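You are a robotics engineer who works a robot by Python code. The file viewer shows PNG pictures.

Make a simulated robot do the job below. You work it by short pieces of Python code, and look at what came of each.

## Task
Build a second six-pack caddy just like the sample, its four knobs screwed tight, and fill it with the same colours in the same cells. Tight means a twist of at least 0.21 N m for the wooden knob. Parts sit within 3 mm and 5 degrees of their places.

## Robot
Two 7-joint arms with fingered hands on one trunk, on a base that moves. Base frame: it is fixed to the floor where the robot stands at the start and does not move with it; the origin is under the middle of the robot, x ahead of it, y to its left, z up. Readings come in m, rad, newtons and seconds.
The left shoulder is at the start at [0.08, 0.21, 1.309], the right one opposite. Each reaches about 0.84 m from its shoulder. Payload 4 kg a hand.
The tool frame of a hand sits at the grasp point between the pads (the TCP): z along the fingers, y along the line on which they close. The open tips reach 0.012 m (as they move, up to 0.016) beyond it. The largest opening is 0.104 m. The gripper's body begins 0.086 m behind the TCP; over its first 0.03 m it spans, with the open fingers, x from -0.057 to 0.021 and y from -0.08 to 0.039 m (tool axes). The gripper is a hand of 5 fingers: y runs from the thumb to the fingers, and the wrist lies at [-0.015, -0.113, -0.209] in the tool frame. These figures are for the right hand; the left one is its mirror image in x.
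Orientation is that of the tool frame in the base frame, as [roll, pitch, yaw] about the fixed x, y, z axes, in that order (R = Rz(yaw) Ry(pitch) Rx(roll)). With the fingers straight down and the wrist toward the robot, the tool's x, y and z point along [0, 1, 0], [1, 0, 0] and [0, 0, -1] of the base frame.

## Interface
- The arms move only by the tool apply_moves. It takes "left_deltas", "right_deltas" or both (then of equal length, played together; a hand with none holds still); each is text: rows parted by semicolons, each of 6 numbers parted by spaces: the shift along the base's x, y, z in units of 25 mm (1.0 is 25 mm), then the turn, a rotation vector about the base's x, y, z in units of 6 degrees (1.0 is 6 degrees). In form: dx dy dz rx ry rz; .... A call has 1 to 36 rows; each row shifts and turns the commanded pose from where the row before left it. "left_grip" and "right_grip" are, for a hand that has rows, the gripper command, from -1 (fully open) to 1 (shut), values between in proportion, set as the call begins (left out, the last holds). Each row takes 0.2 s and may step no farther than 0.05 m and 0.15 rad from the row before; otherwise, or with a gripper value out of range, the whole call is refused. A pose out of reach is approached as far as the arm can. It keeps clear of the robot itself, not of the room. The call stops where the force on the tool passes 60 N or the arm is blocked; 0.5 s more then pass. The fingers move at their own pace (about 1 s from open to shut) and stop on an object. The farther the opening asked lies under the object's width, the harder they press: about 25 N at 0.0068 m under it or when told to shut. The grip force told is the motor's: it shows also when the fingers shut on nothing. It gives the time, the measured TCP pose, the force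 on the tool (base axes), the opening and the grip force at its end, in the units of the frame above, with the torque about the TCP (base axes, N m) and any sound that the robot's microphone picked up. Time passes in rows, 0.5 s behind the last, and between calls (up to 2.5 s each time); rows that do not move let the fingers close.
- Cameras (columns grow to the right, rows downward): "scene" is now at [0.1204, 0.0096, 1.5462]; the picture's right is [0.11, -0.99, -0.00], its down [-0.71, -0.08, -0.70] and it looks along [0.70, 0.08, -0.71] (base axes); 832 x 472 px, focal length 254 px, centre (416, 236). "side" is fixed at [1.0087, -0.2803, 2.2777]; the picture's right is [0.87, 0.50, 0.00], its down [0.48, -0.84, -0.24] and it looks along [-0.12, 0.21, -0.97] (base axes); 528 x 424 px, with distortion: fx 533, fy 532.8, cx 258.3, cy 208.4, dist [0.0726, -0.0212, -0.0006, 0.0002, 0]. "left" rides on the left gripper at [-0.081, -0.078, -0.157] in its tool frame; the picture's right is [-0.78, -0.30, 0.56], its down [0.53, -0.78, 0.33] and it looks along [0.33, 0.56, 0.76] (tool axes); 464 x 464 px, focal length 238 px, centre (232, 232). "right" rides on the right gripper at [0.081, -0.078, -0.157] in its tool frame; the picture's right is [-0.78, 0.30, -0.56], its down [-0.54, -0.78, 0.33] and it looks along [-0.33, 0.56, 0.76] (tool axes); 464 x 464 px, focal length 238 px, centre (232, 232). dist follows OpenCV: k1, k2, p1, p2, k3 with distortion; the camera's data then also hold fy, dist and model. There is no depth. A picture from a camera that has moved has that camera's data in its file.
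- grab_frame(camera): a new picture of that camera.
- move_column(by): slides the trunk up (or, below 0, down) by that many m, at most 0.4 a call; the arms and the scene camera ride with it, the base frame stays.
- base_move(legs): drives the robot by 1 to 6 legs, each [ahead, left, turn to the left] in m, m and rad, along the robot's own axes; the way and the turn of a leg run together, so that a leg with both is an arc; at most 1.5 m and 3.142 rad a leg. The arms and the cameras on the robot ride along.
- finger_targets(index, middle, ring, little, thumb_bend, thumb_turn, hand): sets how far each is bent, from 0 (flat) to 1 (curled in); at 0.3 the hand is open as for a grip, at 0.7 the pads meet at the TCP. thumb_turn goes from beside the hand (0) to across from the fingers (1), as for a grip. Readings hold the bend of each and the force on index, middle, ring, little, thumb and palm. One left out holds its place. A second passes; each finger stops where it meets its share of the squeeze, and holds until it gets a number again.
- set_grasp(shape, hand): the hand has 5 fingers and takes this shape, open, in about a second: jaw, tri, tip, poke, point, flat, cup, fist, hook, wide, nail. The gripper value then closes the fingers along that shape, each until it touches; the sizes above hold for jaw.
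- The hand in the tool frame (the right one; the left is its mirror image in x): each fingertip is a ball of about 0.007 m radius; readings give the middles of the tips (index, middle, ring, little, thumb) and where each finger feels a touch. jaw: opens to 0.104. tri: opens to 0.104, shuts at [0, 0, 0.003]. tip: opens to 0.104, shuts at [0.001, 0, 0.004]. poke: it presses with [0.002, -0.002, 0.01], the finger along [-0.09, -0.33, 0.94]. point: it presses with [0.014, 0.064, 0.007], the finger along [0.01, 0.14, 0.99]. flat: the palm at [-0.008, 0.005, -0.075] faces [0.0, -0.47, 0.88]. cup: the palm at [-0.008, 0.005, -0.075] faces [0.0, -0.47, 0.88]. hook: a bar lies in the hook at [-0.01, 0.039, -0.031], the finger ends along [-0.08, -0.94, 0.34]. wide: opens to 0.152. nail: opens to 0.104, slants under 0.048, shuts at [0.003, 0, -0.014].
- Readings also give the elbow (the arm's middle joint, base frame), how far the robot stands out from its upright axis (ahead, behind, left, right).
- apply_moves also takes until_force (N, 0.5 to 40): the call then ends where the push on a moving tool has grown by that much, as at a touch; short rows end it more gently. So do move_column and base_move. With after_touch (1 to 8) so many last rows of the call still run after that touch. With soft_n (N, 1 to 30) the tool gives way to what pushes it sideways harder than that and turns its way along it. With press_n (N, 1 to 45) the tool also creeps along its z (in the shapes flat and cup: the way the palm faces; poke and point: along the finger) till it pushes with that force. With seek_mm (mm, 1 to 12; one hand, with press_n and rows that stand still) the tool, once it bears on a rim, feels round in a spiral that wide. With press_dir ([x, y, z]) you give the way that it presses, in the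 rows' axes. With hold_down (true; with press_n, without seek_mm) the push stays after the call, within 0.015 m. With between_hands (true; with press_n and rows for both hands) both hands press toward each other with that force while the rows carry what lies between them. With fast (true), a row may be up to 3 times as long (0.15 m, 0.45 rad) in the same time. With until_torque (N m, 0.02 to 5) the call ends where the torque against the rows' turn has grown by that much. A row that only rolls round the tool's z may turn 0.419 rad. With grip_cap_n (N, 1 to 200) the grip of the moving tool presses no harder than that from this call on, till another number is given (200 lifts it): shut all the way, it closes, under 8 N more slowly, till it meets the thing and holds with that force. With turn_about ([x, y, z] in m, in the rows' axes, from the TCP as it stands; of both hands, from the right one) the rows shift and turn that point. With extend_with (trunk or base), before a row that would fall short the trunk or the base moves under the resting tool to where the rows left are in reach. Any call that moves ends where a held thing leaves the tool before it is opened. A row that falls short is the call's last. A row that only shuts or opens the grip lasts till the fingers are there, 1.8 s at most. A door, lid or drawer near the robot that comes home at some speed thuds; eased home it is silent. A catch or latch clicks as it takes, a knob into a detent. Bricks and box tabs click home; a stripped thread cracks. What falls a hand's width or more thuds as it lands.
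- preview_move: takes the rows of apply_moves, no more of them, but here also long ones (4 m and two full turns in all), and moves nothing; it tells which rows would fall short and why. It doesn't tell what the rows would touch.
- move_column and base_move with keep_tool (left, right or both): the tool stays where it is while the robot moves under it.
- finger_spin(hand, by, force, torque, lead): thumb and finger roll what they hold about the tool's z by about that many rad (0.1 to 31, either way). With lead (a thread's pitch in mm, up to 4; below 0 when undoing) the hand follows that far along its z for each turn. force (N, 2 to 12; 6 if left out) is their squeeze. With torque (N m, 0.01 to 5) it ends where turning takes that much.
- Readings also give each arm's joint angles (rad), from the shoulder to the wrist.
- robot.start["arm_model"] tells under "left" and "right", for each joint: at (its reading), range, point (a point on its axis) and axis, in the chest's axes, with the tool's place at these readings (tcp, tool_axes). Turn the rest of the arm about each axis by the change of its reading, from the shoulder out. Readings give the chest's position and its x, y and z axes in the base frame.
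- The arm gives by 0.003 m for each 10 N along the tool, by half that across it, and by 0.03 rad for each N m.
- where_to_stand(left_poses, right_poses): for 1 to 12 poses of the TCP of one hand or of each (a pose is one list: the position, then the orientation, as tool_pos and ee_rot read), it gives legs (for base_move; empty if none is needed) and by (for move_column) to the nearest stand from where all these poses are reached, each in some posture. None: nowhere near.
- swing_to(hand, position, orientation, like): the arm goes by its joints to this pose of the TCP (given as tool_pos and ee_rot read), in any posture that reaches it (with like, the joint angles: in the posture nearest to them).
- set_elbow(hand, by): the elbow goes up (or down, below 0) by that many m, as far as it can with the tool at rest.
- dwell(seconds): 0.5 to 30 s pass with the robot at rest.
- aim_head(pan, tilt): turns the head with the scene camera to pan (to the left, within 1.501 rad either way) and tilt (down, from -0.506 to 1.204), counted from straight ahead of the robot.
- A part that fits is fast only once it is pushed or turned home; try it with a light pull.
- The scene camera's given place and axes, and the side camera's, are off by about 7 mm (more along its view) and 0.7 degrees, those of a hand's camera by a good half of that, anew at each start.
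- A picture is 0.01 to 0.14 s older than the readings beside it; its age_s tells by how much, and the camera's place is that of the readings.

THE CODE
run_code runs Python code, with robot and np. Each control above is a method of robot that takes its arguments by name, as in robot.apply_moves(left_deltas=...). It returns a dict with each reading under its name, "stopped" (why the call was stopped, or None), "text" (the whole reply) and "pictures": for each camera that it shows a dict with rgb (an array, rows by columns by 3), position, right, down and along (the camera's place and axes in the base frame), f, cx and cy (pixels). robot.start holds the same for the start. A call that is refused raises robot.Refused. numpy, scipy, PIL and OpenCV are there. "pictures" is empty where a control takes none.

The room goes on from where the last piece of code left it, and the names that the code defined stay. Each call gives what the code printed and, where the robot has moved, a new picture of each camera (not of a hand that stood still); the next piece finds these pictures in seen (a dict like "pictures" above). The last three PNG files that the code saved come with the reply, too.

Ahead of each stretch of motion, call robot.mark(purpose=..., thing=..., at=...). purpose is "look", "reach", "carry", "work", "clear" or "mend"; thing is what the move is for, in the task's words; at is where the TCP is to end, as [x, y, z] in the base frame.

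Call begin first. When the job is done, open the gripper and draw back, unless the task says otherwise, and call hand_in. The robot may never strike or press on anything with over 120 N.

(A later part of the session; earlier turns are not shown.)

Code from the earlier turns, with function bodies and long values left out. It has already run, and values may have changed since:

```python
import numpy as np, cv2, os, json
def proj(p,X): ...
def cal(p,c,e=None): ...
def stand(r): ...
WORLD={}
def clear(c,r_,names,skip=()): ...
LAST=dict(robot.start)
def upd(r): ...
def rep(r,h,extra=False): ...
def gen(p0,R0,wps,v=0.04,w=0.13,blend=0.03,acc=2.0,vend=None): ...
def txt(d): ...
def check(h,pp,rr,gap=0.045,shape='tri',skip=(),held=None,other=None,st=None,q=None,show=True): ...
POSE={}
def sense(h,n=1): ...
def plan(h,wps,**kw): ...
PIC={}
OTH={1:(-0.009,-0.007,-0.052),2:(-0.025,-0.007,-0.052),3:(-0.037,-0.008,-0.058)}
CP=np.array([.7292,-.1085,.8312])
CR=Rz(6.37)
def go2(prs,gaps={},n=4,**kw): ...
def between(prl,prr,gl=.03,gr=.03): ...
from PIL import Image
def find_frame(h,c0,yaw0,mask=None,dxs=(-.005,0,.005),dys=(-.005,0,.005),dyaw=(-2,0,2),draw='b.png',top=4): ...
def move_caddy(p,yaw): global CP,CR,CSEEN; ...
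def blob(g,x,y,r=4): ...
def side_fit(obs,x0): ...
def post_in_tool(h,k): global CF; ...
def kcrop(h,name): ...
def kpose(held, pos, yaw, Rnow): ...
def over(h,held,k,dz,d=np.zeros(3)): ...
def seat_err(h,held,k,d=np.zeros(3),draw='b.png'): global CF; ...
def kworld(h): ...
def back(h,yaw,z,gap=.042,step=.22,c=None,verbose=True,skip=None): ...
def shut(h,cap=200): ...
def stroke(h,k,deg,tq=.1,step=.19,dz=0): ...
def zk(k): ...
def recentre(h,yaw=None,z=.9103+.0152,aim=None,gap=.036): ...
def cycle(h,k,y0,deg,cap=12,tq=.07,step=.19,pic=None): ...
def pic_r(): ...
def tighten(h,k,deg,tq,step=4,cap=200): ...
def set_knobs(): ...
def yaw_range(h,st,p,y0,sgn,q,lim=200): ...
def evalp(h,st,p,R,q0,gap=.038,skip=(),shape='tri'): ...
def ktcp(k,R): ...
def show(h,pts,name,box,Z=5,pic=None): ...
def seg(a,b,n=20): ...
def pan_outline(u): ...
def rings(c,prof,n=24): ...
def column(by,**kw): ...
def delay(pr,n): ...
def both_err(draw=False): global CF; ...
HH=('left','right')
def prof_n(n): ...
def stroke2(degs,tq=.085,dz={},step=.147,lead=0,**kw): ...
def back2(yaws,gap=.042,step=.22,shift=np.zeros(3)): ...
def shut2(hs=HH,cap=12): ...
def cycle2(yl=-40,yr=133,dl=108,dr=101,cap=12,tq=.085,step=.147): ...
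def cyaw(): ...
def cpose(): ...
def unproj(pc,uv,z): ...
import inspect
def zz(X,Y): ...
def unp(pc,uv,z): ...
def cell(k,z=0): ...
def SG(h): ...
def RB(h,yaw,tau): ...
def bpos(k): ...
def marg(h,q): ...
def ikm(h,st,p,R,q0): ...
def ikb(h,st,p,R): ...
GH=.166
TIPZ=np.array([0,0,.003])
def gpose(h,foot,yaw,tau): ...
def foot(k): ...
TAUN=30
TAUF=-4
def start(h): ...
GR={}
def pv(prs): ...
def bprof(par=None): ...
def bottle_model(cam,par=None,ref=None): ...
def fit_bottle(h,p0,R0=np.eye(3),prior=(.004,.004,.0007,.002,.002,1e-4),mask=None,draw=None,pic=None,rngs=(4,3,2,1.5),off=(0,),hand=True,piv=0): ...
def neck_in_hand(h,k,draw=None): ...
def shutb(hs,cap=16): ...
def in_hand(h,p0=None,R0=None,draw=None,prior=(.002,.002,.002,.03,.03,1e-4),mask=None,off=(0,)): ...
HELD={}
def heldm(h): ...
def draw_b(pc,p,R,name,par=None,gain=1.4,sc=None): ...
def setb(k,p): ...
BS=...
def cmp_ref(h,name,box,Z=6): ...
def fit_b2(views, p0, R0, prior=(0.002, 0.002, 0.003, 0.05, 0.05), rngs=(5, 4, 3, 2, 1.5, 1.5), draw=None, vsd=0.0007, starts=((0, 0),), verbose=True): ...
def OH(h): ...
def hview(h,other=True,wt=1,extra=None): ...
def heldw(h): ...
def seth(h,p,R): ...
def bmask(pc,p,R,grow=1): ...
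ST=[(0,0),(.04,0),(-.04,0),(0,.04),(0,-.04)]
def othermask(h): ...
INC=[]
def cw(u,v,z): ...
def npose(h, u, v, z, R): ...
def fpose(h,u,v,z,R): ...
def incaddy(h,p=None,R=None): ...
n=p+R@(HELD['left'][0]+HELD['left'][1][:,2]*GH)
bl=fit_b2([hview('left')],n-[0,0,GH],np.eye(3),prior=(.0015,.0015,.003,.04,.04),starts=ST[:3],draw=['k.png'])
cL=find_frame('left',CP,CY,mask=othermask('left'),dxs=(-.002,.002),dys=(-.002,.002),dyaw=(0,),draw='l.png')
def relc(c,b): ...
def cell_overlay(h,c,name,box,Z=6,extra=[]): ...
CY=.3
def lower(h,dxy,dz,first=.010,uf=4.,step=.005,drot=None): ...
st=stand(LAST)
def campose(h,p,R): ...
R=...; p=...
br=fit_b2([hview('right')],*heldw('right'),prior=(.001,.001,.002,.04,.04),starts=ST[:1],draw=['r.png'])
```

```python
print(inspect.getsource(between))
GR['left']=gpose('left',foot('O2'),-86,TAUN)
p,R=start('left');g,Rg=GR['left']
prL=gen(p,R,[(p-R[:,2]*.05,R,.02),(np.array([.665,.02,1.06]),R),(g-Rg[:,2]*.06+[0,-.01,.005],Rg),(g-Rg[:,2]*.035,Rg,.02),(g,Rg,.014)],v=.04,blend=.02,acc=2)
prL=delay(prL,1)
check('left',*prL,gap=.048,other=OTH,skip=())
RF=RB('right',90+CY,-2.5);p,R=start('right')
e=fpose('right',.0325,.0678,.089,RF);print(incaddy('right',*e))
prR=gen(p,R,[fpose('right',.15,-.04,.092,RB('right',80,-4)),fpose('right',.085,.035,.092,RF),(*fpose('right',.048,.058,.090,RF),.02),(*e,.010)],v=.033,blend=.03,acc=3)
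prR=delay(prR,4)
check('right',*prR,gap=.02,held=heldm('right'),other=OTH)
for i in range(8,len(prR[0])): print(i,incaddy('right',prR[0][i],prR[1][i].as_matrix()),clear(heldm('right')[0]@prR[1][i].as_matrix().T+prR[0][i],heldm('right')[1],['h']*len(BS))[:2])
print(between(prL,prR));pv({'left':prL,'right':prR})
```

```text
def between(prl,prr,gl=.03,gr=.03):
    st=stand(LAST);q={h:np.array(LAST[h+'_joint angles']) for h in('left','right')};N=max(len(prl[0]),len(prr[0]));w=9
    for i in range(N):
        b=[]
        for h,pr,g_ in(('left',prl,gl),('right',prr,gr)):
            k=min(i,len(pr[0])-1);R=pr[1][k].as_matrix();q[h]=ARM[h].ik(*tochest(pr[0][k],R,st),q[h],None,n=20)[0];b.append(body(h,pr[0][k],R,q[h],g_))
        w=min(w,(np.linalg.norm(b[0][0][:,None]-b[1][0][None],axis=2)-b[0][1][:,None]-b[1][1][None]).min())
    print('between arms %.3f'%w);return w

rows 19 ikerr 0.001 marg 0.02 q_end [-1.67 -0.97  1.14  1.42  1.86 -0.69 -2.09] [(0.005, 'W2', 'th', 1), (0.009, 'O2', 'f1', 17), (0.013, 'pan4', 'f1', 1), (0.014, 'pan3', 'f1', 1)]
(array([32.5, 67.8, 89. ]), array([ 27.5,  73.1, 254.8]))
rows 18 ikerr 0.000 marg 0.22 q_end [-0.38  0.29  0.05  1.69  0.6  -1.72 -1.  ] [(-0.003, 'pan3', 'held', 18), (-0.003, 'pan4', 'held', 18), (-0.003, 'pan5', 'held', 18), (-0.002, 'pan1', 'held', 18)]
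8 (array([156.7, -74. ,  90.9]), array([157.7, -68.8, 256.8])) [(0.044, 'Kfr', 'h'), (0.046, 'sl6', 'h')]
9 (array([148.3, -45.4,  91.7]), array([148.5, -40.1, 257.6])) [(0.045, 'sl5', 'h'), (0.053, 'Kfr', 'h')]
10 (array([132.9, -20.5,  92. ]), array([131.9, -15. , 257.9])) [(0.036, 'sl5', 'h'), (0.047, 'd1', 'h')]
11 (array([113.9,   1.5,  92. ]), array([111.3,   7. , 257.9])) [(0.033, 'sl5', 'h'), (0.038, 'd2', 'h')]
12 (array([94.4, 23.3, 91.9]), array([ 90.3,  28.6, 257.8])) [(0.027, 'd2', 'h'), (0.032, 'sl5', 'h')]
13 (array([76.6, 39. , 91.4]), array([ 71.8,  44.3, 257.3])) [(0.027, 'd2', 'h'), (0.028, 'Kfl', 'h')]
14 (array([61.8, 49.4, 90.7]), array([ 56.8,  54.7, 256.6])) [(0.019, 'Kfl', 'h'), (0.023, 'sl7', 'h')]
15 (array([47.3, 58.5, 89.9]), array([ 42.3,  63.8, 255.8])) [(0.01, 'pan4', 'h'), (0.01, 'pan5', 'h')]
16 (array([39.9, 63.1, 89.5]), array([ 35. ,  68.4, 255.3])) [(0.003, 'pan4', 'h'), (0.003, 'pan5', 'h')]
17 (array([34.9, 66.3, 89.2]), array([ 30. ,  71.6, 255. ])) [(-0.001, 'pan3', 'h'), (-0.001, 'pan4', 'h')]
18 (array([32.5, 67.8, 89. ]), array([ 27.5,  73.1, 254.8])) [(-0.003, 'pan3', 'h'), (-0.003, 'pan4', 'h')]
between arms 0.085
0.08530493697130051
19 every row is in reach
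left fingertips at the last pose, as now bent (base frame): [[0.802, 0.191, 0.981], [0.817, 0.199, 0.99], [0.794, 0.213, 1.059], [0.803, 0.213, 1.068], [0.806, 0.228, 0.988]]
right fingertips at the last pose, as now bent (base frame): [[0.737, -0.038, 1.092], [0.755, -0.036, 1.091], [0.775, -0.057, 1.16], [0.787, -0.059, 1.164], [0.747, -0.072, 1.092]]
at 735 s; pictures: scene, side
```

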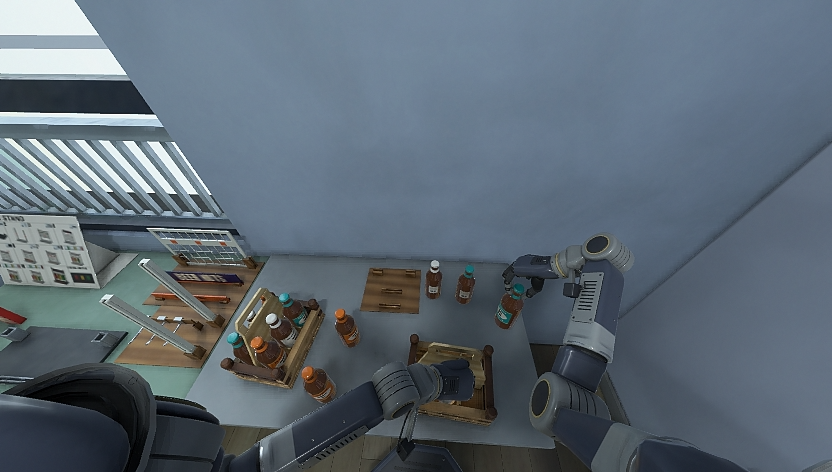

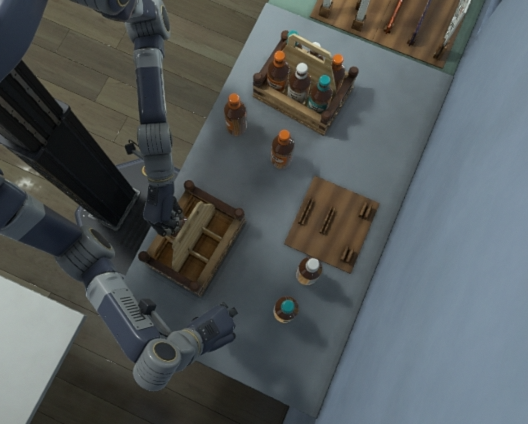

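```python
GR['left']=gpose('left',foot('O2'),-80,TAUN)
p,R=start('left');g,Rg=GR['left']
prL=delay(gen(p,R,[(p-R[:,2]*.05,R,.02),(np.array([.672,.0,1.06]),R),(np.array([.74,.09,1.06]),RB('left',-84,30)),(g-Rg[:,2]*.052,Rg)],v=.04,blend=.025,acc=2),1)
check('left',*prL,gap=.048,other=OTH,skip=())
RF=RB('right',90+CY,-5.5);p,R=start('right')
e=fpose('right',.0328,.0672,.089,RF);print(incaddy('right',*e))
prR=delay(gen(p,R,[fpose('right',.15,-.04,.092,RB('right',80,-4.5)),fpose('right',.085,.035,.092,RF),(*fpose('right',.048,.058,.090,RF),.02),(*e,.010)],v=.033,blend=.03,acc=3),2)
d1,_=check('right',*prR,gap=.02,held=heldm('right'),other=OTH);bt=between(prL,prR)
assert bt>.04 and d1>-.003
robot.mark(purpose='carry',thing='teal bottle',at=[float(x) for x in e[0]-[0,0,.089]])
r=go2({'left':prL,'right':prR},gaps={'left':.048})
for h in HH: Image.fromarray(np.asarray(PIC[h]['rgb']).astype(np.uint8)).resize((928,928),Image.BICUBIC).save(h[0]+'.png')
```

```text
rows 15 ikerr 0.000 marg 0.03 q_end [-1.55 -1.1   1.05  1.68  1.73 -0.56 -1.8 ] [(0.005, 'W2', 'th', 1), (0.013, 'pan4', 'f1', 1), (0.014, 'pan3', 'f1', 1), (0.019, 'pan5', 'f3', 1)]
(array([32.8, 67.2, 89. ]), array([ 36.5,  72.5, 254.9]))
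rows 16 ikerr 0.000 marg 0.20 q_end [-0.37  0.35  0.07  1.61  0.62 -1.75 -1.  ] [(-0.001, 'pan0', 'held', 16), (-0.0, 'pan1', 'held', 16), (0.0, 'pan2', 'held', 16), (0.001, 'pan3', 'held', 16)]
between arms 0.081
t 740.1 stop None left [0.7801 0.205  1.0347] yaw -80.45 z [ 0.4903  0.0805 -0.8678] F [0.5, -0.1, -0.4] T [0.0, -0.01, 0.01] gap 0.0479 gf 0.1
  q [-1.442, -0.913, 1.185, 1.688, 1.532, -0.78, -1.778] elbow [0.3777, 0.3612, 1.2792] chest [0.3738, -0.0858, 1.4562] ff [0.0, 0.1, 0.1, 0.0, 0.1, 0.0] tips [[-0.0093, 0.0311, 0.0042], [0.009, 0.03, 0.0043], [0.0254, -0.0071, -0.056], [0.0357, -0.0078, -0.0618], [0.0, -0.0316, 0.0037]]
  cam-pose [0.78   0.2033 1.0358] err mm [0.9 0.6 2.2] rot [-0.0044  0.0012 -0.0055]
t 740.1 stop None right [ 0.7555 -0.0541  1.0957] yaw 90.20 z [-0.0949  0.0003 -0.9955] F [-0.7, -0.2, -5.3] T [-0.08, 0.02, 0.01] gap 0.0198 gf 16.1
  q [-0.353, 0.346, 0.047, 1.627, 0.63, -1.759, -0.998] elbow [0.534, -0.26, 1.1662] chest [0.3738, -0.0858, 1.4562] ff [5.9, 8.2, 0.0, 0.0, 13.2, 0.1] tips [[0.0098, 0.0151, 0.0035], [-0.0093, 0.0176, 0.0042], [-0.0253, -0.0044, -0.0661], [-0.0374, -0.0058, -0.0699], [0.0005, -0.0187, 0.0027]]
  cam-pose [ 0.7564 -0.0524  1.0961] err mm [0.6 1.6 2. ] rot [ 0.002  -0.0006 -0.0041]
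at 740 s; pictures: scene, right, left, side, l.png, r.png
```

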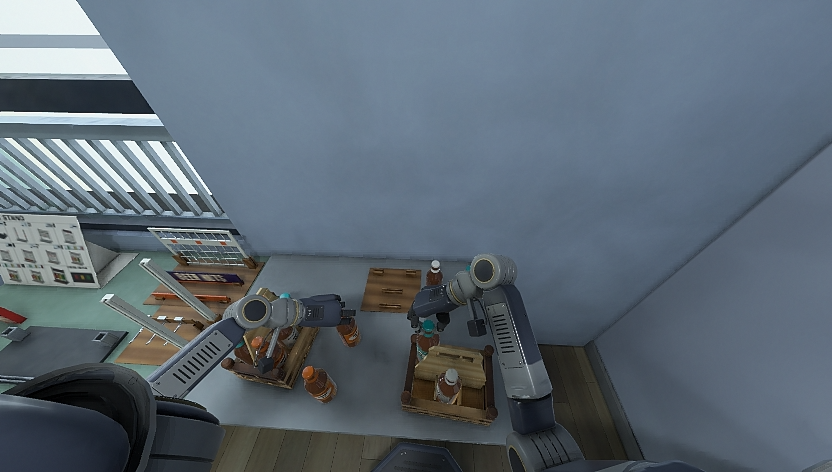

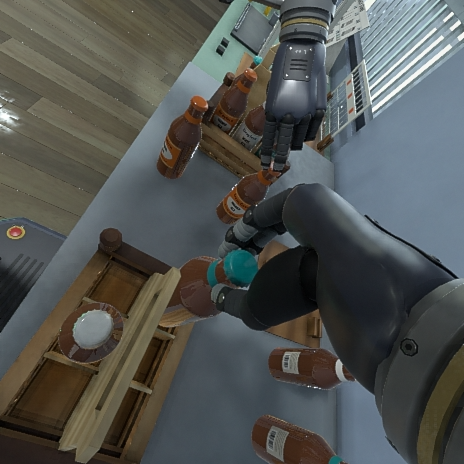

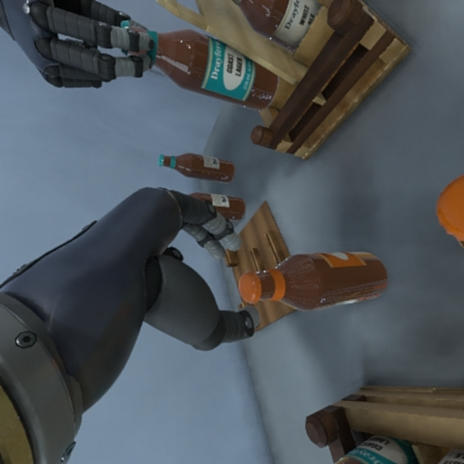

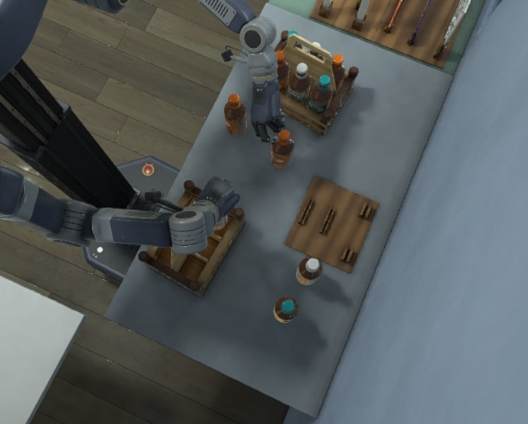

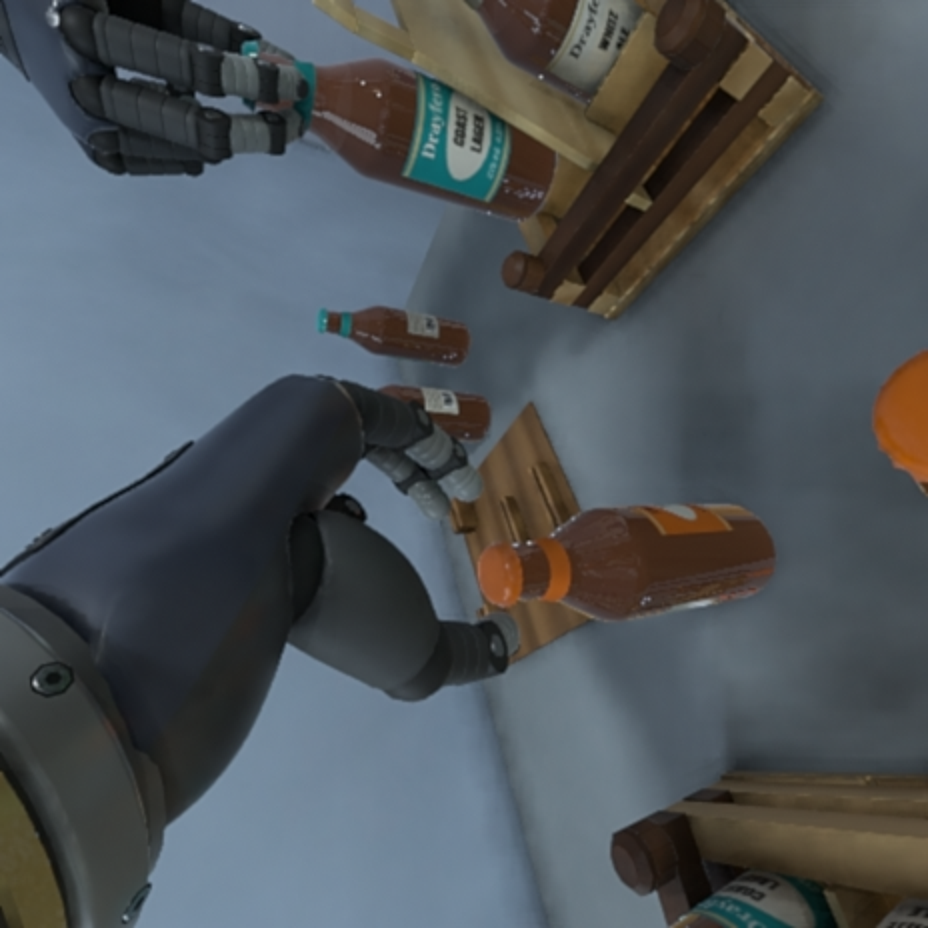

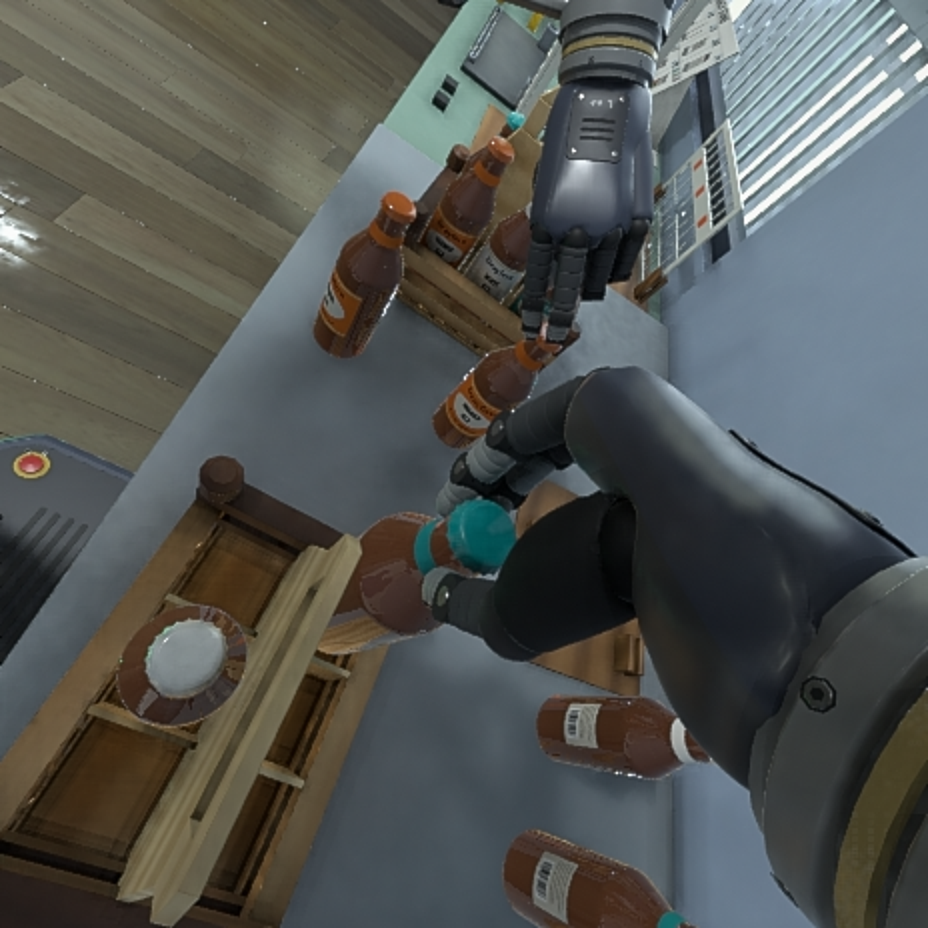

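```python
PANO=np.array([[-.0985,0],[-.0985,.095],[-.066,.195],[-.0635,.24],[-.05,.251],[.05,.251],[.0635,.24],[.066,.195],[.0985,.095],[.0985,0]])
def panmask(pc,c=None,grow=2):
    c=c or (CP,CR);Q=np.array([[u,v,z] for u in(-.004,.004) for v,z in PANO])@c[1].T+c[0];ok=(Q-pc['position'])@pc['along']>.01;m=np.zeros(pc['rgb'].shape[:2],np.uint8)
    if ok.sum()>3: cv2.fillConvexPoly(m,cv2.convexHull(np.clip(proj(pc,Q[ok]),-3000,3000).astype(np.int32)),1)
    return cv2.dilate(m,np.ones((2*grow+1,)*2,np.uint8))>0
def align_cam(pc,c,c0):
    Q=c0[1]@c[1].T;o=dict(pc);o['position']=c0[0]+Q@(pc['position']-c[0])
    for k in ('right','down','along'): o[k]=Q@np.array(pc[k])
    return o
def measure(h,use_other=True,prior=(.0015,.0015,.003,.04,.04),p0=None):
    o=OH(h);cs={}
    for hh in ((h,o) if use_other else (h,)):
        cs[hh]=find_frame(hh,CP,CY,mask=othermask(hh),dxs=(-.002,.002),dys=(-.002,.002),dyaw=(0,),draw='f'+hh[0]+'.png',top=1)
    b0=p0 or heldw(h);ub=(CR.T@(b0[0]-CP))[0];views=[]
    for hh in cs:
        pc,mk,_=hview(hh)
        if (CR.T@(pc['position']-CP))[0]*ub<0: mk=mk|panmask(pc,cs[hh])
        for k in INC:
            q=np.array(WORLD[k][1])
            if np.linalg.norm((q-pc['position'])[:2])<np.linalg.norm((b0[0]-pc['position'])[:2]): mk=mk|bmask(pc,q,np.eye(3))
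        views.append((align_cam(pc,cs[hh],cs[h]),mk,1))
    b=fit_b2(views,*b0,prior=prior,starts=ST[:5],draw=['b'+hh[0]+'.png' for hh in cs],vsd=.0005);seth(h,*b);f,n=relc(cs[h],b);return cs,b,f,n
cs,b,f,n=measure('right')
cell_overlay('right',cs['right'],'k.png',(20,220,240,440),4)
```

```text
110 [ 0.72   -0.1221  0.8343] [ 0.0021 -0.0231  0.2384]
frame [ 0.7201 -0.1221  0.8344] [ 0.0053 -0.0677  0.2193] scores [110]
    89 [ 0.7206 -0.1251  0.8349] [ 0.0011 -0.0068  0.3095]
frame [ 0.7204 -0.1249  0.8352] [-0.0183 -0.0104  0.2807] scores [88]
bottle foot [ 0.7508 -0.0583  0.9239] top leans deg [2.11 2.38] scores [140, 140, 140, 140, 140] alt [[0.0, -0.0, 0.0], [0.0, -0.0, 0.0]] offs [[0.1, -0.5, 0.0]]
   neck in tool mm [-1.1  1.   6.4] foot in tool [-10.8  -6.2 172. ]
in caddy: foot [31.1 63.7 89.4] neck [ 37.4  70.6 255.2]
at 740 s; pictures: br.png, bl.png, k.png
```

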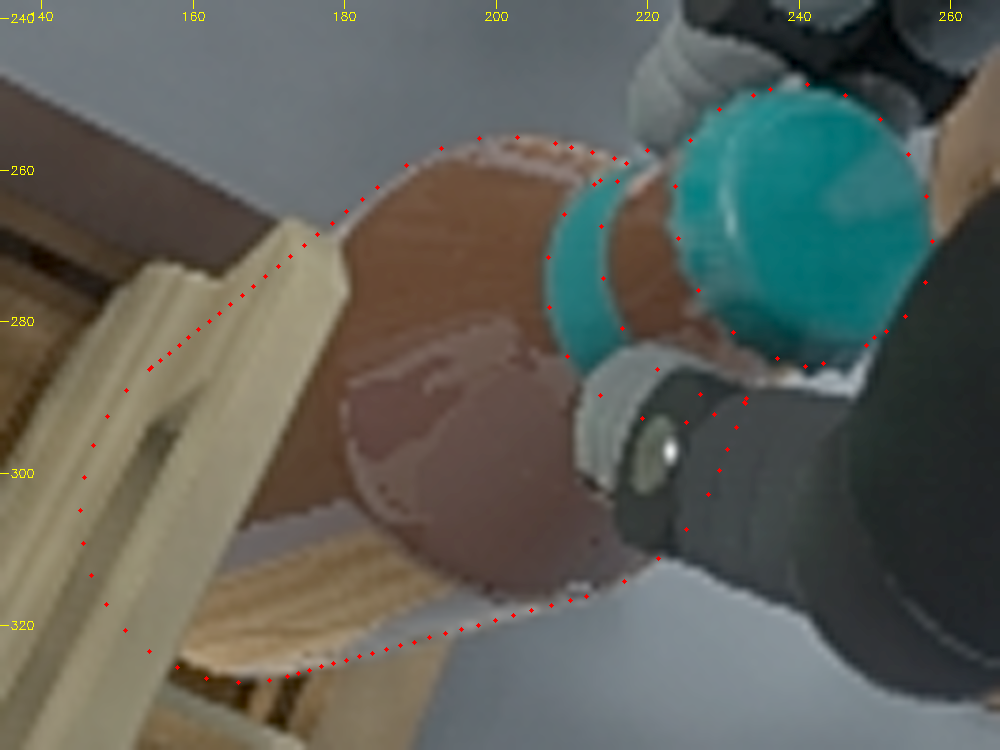

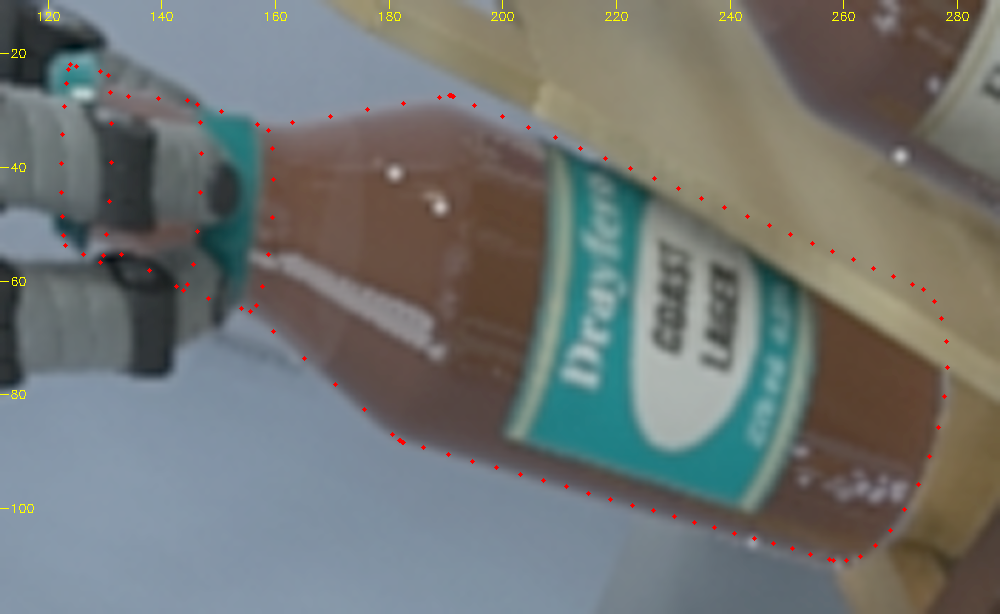

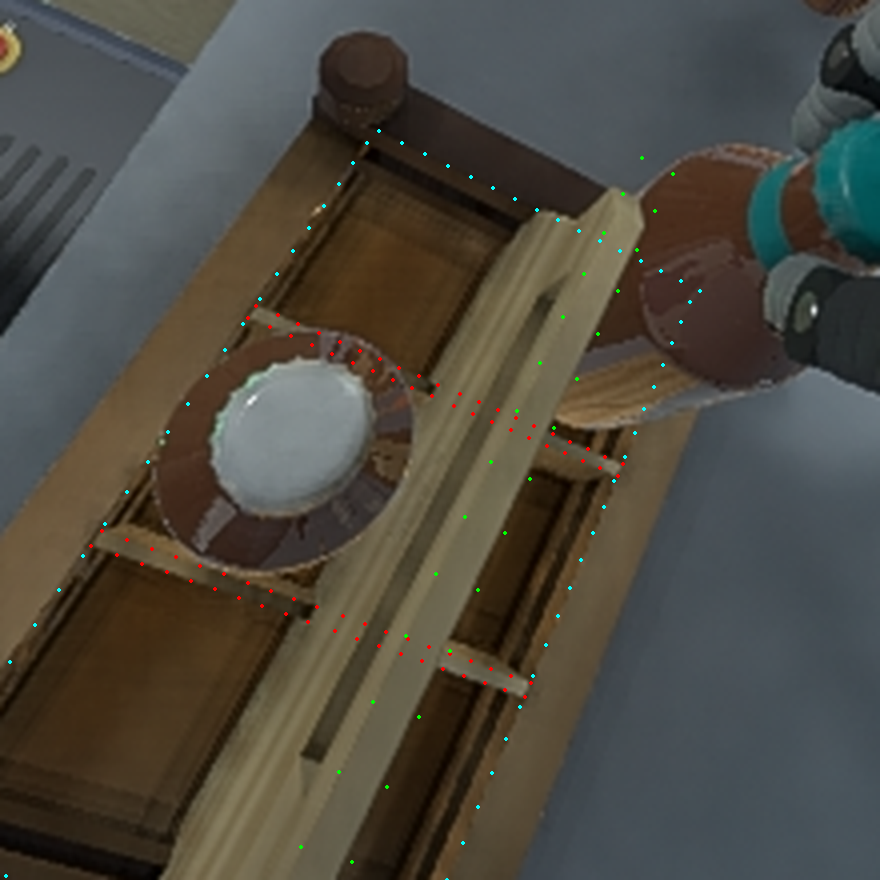

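```python
def lower2(h,knots,uf=4.,step=.005):
    # knots: (depth, du, dv) from the present pose, in the caddy's axes
    K=np.vstack([[0,0,0],knots]);n=int(np.ceil(K[-1,0]/step));z=np.linspace(0,K[-1,0],n+1)
    P_=np.stack([np.interp(z,K[:,0],K[:,1]),np.interp(z,K[:,0],K[:,2]),-z],1)@CR.T;d=np.zeros((n,6));d[:,:3]=np.diff(P_,axis=0)/.025
    p,R=start(h);r=upd(robot.apply_moves(**{h+'_deltas':txt(d)},until_force=uf));POSE.clear()
    for hh in HH: PIC[hh]=sense(hh,4)
    rep(r,h,True);print('  went mm',np.round((POSE[h][0]-p)*1e3,1),'foot, neck',incaddy(h))
    for kk in r:
        if 'sound' in kk or 'heard' in kk or 'micro' in kk: print(kk,r[kk])
    return r
robot.mark(purpose='carry',thing='teal bottle',at=[float(x) for x in POSE['right'][0]-[0,0,.089]])
r=lower2('right',[(.008,0,.0030),(.02,0,.0036),(.034,0,.0036),(.07,-.0015,-.002),(.097,-.0015,-.002)])
for h in HH: Image.fromarray(np.asarray(PIC[h]['rgb']).astype(np.uint8)).resize((928,928),Image.BICUBIC).save(h[0]+'.png')
```

```text
t 744.8 stop stopped in row 20 (right hand): the force on the tool changed by as much as was asked; the commanded pose now lies on the row's line, as far along as the tool got right [ 0.7552 -0.0565  1.0029] yaw 90.20 z [-0.0949  0.0013 -0.9955] F [-0.9, 0.2, -3.4] T [0.06, 0.0, 0.01] gap 0.0207 gf 15.7
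  q [-0.34, 0.243, 0.04, 1.428, 0.627, -1.517, -1.178] elbow [0.5066, -0.2746, 1.1625] chest [0.3741, -0.0858, 1.4561] ff [6.3, 9.8, 0.0, 0.0, 14.0, 0.1] tips [[0.009, 0.0166, 0.0042], [-0.0092, 0.0169, 0.0033], [-0.0253, -0.0044, -0.0661], [-0.0374, -0.0058, -0.0699], [0.0002, -0.0187, 0.0027]]
  went mm [ -1.9  -3.5 -92.2] foot, neck (array([28.7, 63. , -0.6]), array([ 34.6,  70. , 165.2]))
at 745 s; pictures: scene, right, side, l.png, r.png
```

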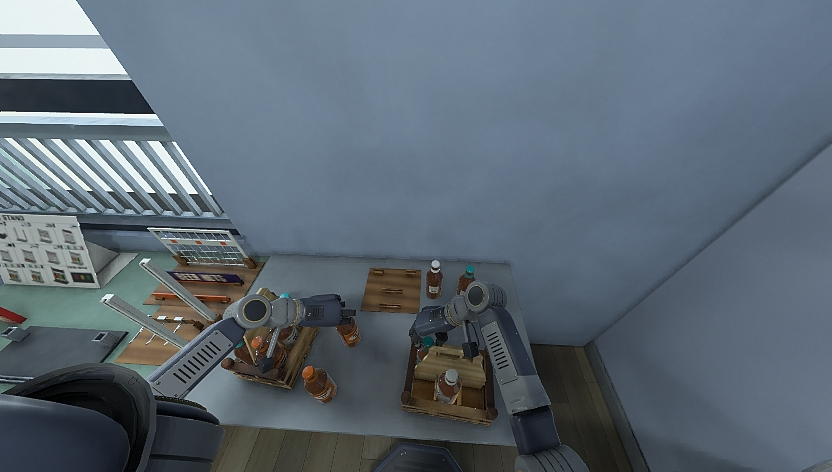

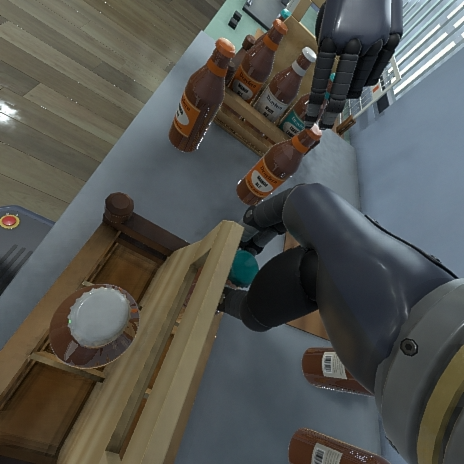

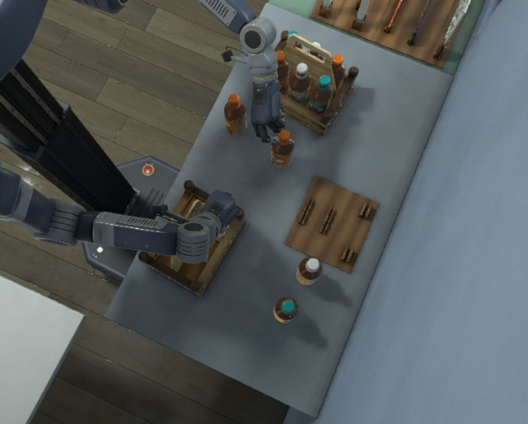

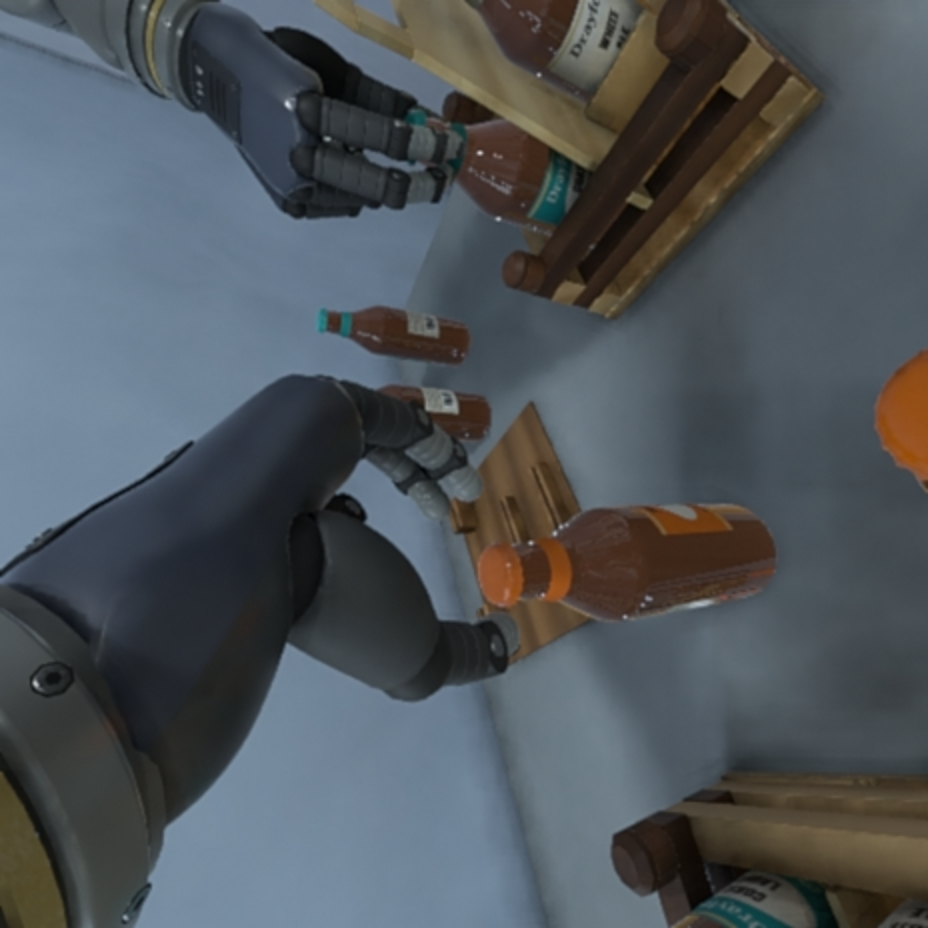

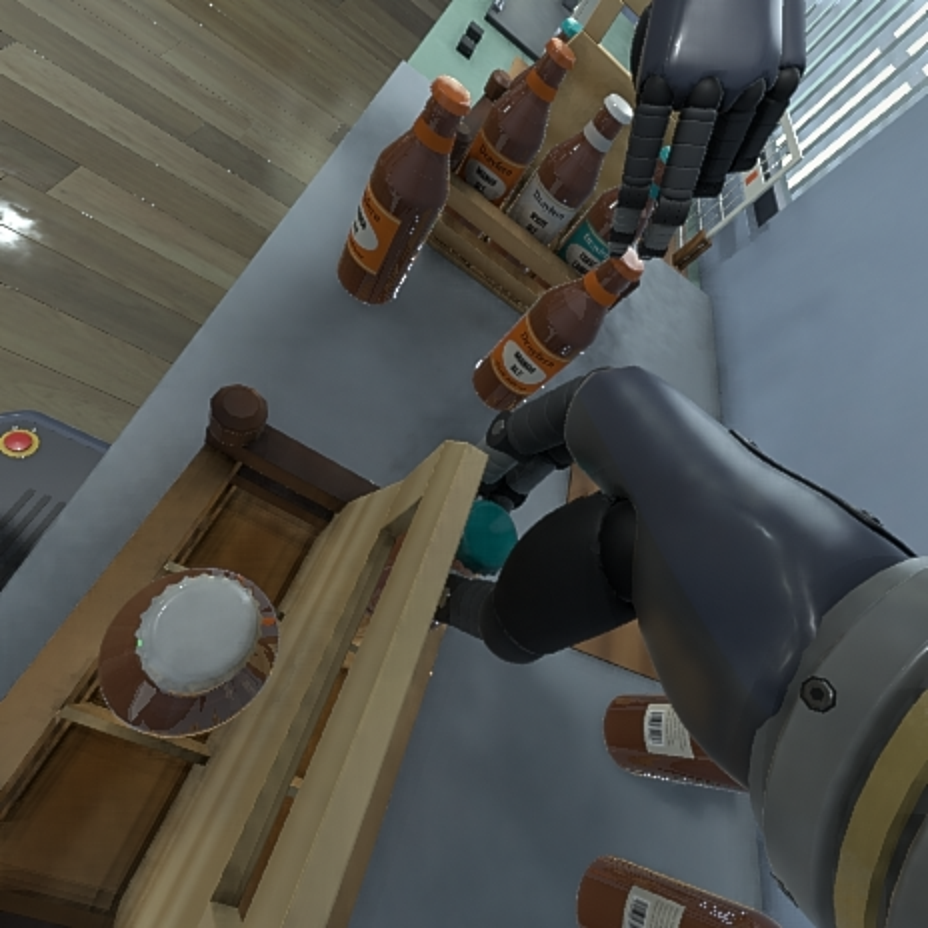

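```python
setb('T2',cell('FL'));INC.append('T2');HR=HELD.pop('right')
UP=(.004,.004,.0008,.002,.002)
def locate(k,hs,draw=None,prior=UP):
    vs=[hview(h) for h in hs];p,R=fit_b2(vs,foot(k),np.eye(3),prior=prior,rngs=(4,3,2,1.5,1.5),draw=draw,vsd=.001);return p+R[:,2]*GH
o2=locate('O2',('left','right'),['l.png','r.png']);o2l=locate('O2',('left',));o2r=locate('O2',('right',));o1=locate('O1',('right',));w1=locate('W1',('right','left'));t1=locate('T1',('right','left'))
print(o2,o2l,o2r,o1,w1,t1)
```

```text
bottle foot [0.8056 0.2057 0.8205] top leans deg [-0.05  0.15] scores [269] alt [] offs [[-2.1, 2.3, -0.7]]
bottle foot [0.8059 0.2056 0.82  ] top leans deg [0.03 0.14] scores [139] alt [] offs []
bottle foot [0.8037 0.2094 0.8192] top leans deg [-0.02  0.04] scores [131] alt [] offs []
bottle foot [0.64   0.2302 0.8197] top leans deg [-0.02  0.01] scores [161] alt [] offs []
bottle foot [ 1.0278 -0.0467  0.8202] top leans deg [-0.03  0.02] scores [119] alt [] offs [[-0.1, -0.7, 0.8]]
bottle foot [ 1.0248 -0.1665  0.8198] top leans deg [0.06 0.02] scores [203] alt [] offs [[1.3, -1.9, 1.0]]
[0.8055 0.2062 0.9865] [0.806 0.206 0.986] [0.8036 0.2095 0.9852] [0.6399 0.2303 0.9857] [ 1.0277 -0.0467  0.9862] [ 1.025  -0.1664  0.9858]
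at 745 s; pictures: l.png, r.png
```

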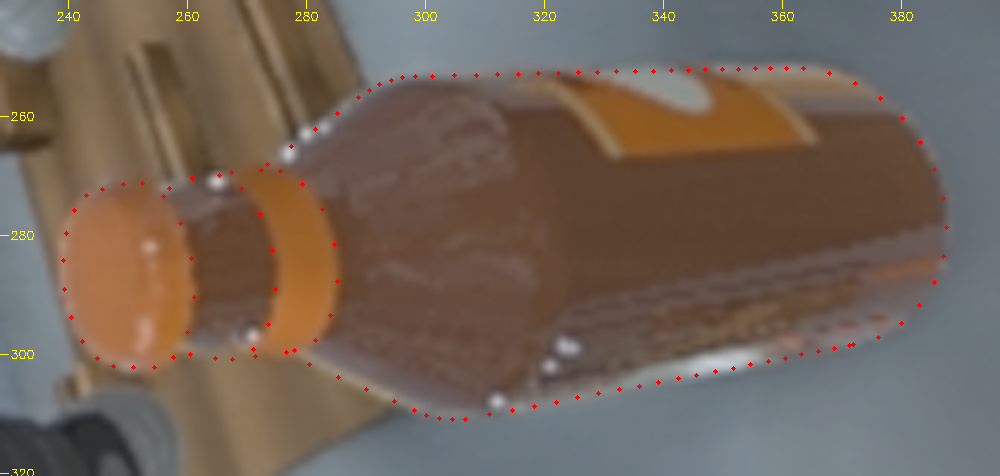

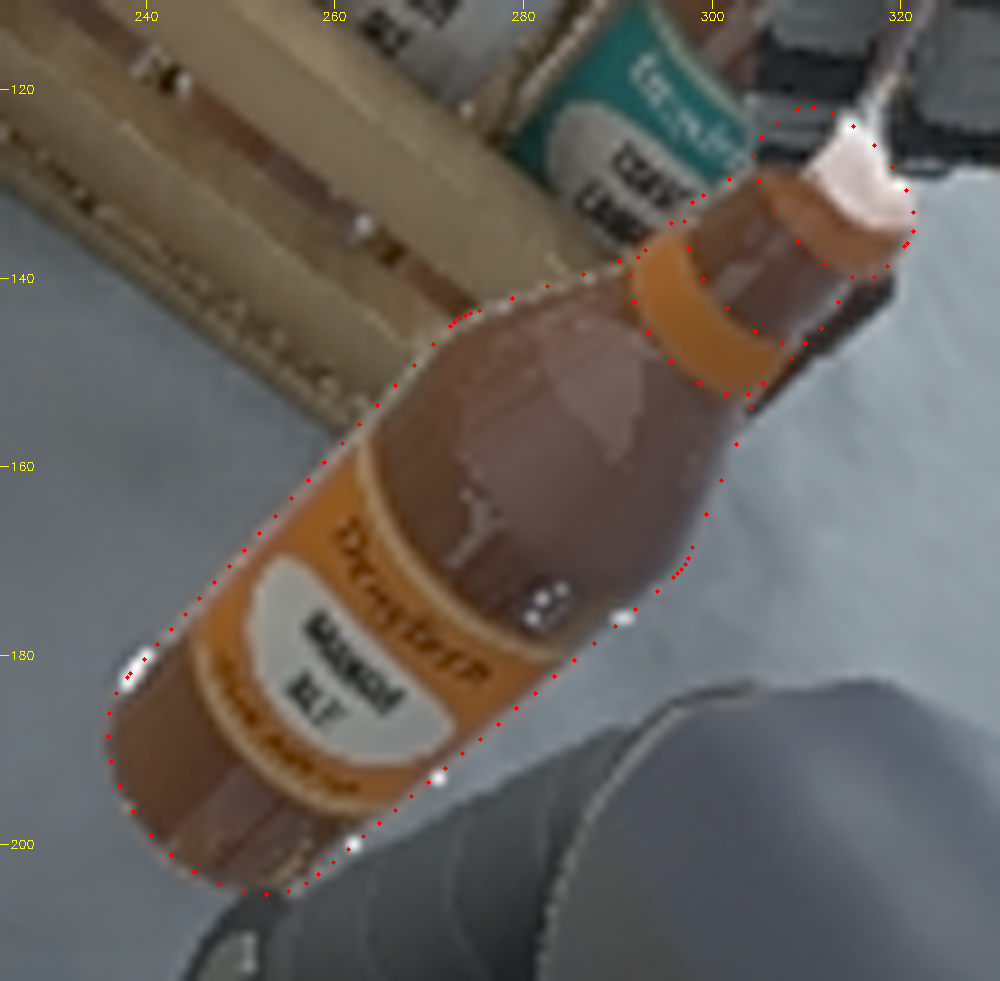

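```python
setb('O2',[.805,.2062]);setb('O1',[.6408,.2295]);setb('W1',[1.0278,-.047]);setb('T1',[1.0245,-.1655])
st=stand(LAST)
for y in (0,10,20,30,40,50):
    p,R=gpose('right',foot('W1'),y,TAUF);o=evalp('right',st,p,R,np.array(LAST['right_joint angles']),gap=.048,skip=('W1',));print(y,o[:3],np.round(o[3],2))
GR['right']=gpose('right',foot('W1'),25,TAUF);GR['left']=gpose('left',foot('O2')-[.001,0,0],-80,TAUN)
p,R=start('right');g,Rg=GR['right']
prR=delay(gen(p,R,[(p+[.004,0,.045],R,.02),(np.array([.86,-.052,1.06]),RB('right',70,-4)),(g+[-.02,0,.05],Rg),(g+[0,0,.03],Rg,.02),(g,Rg,.012)],v=.04,w=.14,blend=.015,acc=2),1)
check('right',*prR,gap=.048,other=OTH)
prL=plan('left',[GR['left']],v=.014,acc=1.5);check('left',*prL,gap=.048,other=OTH);between(prL,prR);pv({'left':prL,'right':prR})
```

```text
0 (0.0, 0.36, [(0.065, 'T1', 'f3'), (0.099, 'pan5', 'fore'), (0.106, 'wall', 'f1')]) [-0.46  0.82  0.22  0.56 -0.43 -0.76  0.55]
10 (0.0, 0.38, [(0.064, 'T1', 'f3'), (0.099, 'pan5', 'fore'), (0.103, 'wall', 'f1')]) [-0.42  0.81  0.2   0.58 -0.23 -0.73  0.25]
20 (0.0, 0.35, [(0.065, 'T1', 'f3'), (0.102, 'pan5', 'fore'), (0.103, 'wall', 'f1')]) [-0.37  0.82  0.18  0.55 -0.02 -0.72 -0.06]
30 (0.0, 0.29, [(0.068, 'T1', 'f3'), (0.103, 'wall', 'f1'), (0.108, 'pan5', 'fore')]) [-0.32  0.86  0.17  0.49  0.16 -0.74 -0.37]
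40 (0.0, 0.17, [(0.072, 'T1', 'f3'), (0.103, 'wall', 'f3'), (0.121, 'pan5', 'fore')]) [-0.28  0.92  0.16  0.37  0.32 -0.76 -0.66]
50 (0.0, -0.05, [(0.067, 'T1', 'th'), (0.1, 'wall', 'palm'), (0.137, 'rack', 'f0')]) [-0.23  1.04  0.16  0.15  0.45 -0.77 -0.95]
rows 17 ikerr 0.000 marg 0.39 q_end [-0.34  0.84  0.16  0.52  0.08 -0.73 -0.21] [(0.008, 'T2', 'th', 1), (0.009, 'W1', 'f0', 14), (0.015, 'pan5', 'th', 1), (0.021, 'pan4', 'th', 1)]
rows 6 ikerr 0.000 marg 0.25 q_end [-1.55 -0.81  1.22  1.49  1.56 -0.74 -1.9 ] [(0.009, 'O2', 'f1', 4), (0.063, 'O1', 'cam', 6), (0.094, 'samplepan', 'wrist', 6), (0.121, 'sam_k10', 'th', 6)]
between arms 0.148
17 every row is in reach
left fingertips at the last pose, as now bent (base frame): [[0.802, 0.176, 0.98], [0.817, 0.178, 0.989], [0.795, 0.213, 1.049], [0.801, 0.215, 1.06], [0.798, 0.239, 0.985]]
right fingertips at the last pose, as now bent (base frame): [[1.038, -0.032, 0.985], [1.047, -0.048, 0.984], [1.037, -0.076, 1.052], [1.04, -0.088, 1.055], [1.01, -0.055, 0.985]]
at 745 s; pictures: scene, side
```

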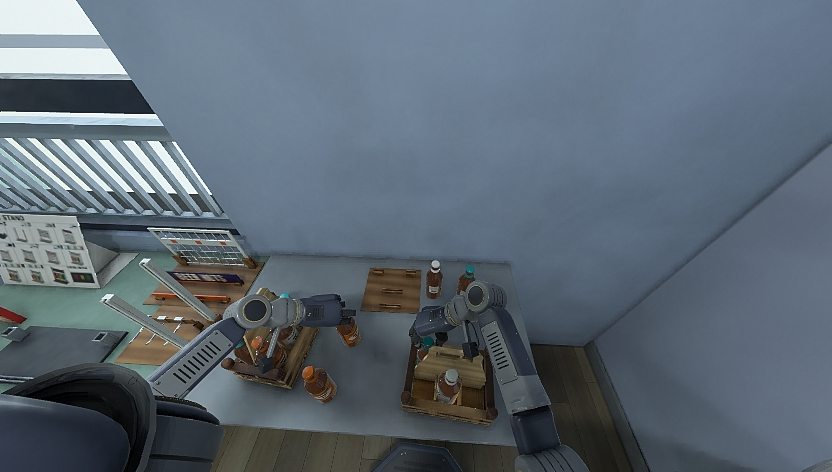

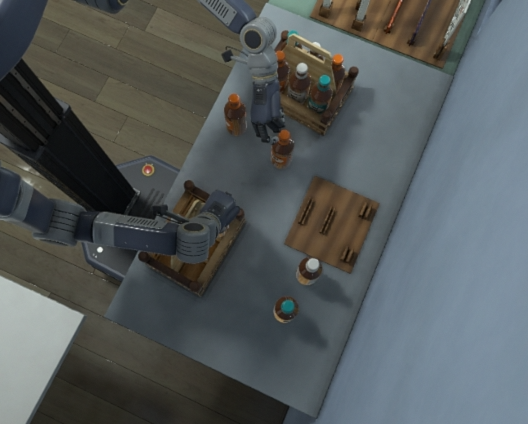

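```python
GR['right']=gpose('right',foot('W1'),20,TAUF)
p,R=start('right');g,Rg=GR['right']
prR=delay(gen(p,R,[(p+[.004,0,.045],R,.02),(np.array([.86,-.052,1.06]),RB('right',68,-4)),(g+[-.012,0,.06],Rg),(g+[0,0,.038],Rg,.02),(g,Rg,.013)],v=.04,w=.14,blend=.015,acc=2),1)
d1,_=check('right',*prR,gap=.048,other=OTH);assert d1>.005
robot.mark(purpose='reach',thing='orange bottle and white bottle',at=[float(x) for x in GR['left'][0]])
r=go2({'left':delay(prL,len(prR[0])-len(prL[0])),'right':prR},gaps={'right':.048})
def centred(h,k,hs=None):
    n=locate(k,hs or (h,),['b'+x[0]+'.png' for x in (hs or (h,))]);p,R=POSE[h];d=n-(p+R@TIPZ);ex=np.cross(R[:,1],[0,0,-1]);ex/=np.linalg.norm(ex);print('   neck off the pinch: x %.1f y %.1f z %.1f mm'%(d@ex*1e3,d@R[:,1]*1e3,d[2]*1e3));return n
nL=centred('left','O2');nR=centred('right','W1')
```

```text
rows 18 ikerr 0.000 marg 0.39 q_end [-0.36  0.82  0.16  0.55 -0.01 -0.72 -0.06] [(0.008, 'T2', 'th', 1), (0.009, 'W1', 'th', 16), (0.015, 'pan5', 'th', 1), (0.021, 'pan4', 'th', 1)]
t 750.0 stop None left [0.8015 0.2077 0.9878] yaw -79.96 z [ 0.4864  0.0927 -0.8688] F [0.0, -0.3, -1.1] T [-0.01, -0.02, -0.01] gap 0.0479 gf 0.1
  q [-1.532, -0.813, 1.216, 1.499, 1.541, -0.744, -1.892] elbow [0.4011, 0.3455, 1.2537] chest [0.3741, -0.0858, 1.4562] ff [0.0, 0.0, 0.1, 0.1, 0.1, 0.0] tips [[-0.0093, 0.0311, 0.0042], [0.009, 0.03, 0.0043], [0.0254, -0.0071, -0.056], [0.0357, -0.0078, -0.0618], [0.0, -0.0316, 0.0037]]
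  cam-pose [0.801  0.2057 0.9871] err mm [-1.6 -0.2 -1.5] rot [0.0047 0.0033 0.0017]
t 750.0 stop None right [ 1.0275 -0.0462  0.9886] yaw 20.18 z [-0.0243  0.0645 -0.9976] F [0.5, -0.2, 0.1] T [-0.05, -0.04, -0.01] gap 0.048 gf 0.0
  q [-0.36, 0.812, 0.134, 0.569, 0.003, -0.731, -0.047] elbow [0.6494, -0.2097, 1.2336] chest [0.3741, -0.0858, 1.4562] ff [0.1, 0.0, 0.1, 0.0, 0.1, 0.0] tips [[0.009, 0.0311, 0.004], [-0.0089, 0.031, 0.0038], [-0.0246, -0.0077, -0.0549], [-0.0359, -0.0075, -0.062], [-0.0001, -0.0322, 0.0034]]
  cam-pose [ 1.027  -0.0449  0.9899] err mm [-0.9  2.3  0.9] rot [-0.0006  0.0015  0.0026]
bottle foot [0.8044 0.2061 0.8196] top leans deg [-0.04 -0.09] scores [120] alt [] offs []
   neck off the pinch: x 1.8 y 0.5 z 1.1 mm
bottle foot [ 1.0276 -0.0475  0.8189] top leans deg [0.04 0.08] scores [95] alt [] offs []
   neck off the pinch: x -2.8 y -0.2 z -2.0 mm
at 750 s; pictures: scene, right, left, side, bl.png, br.png
```

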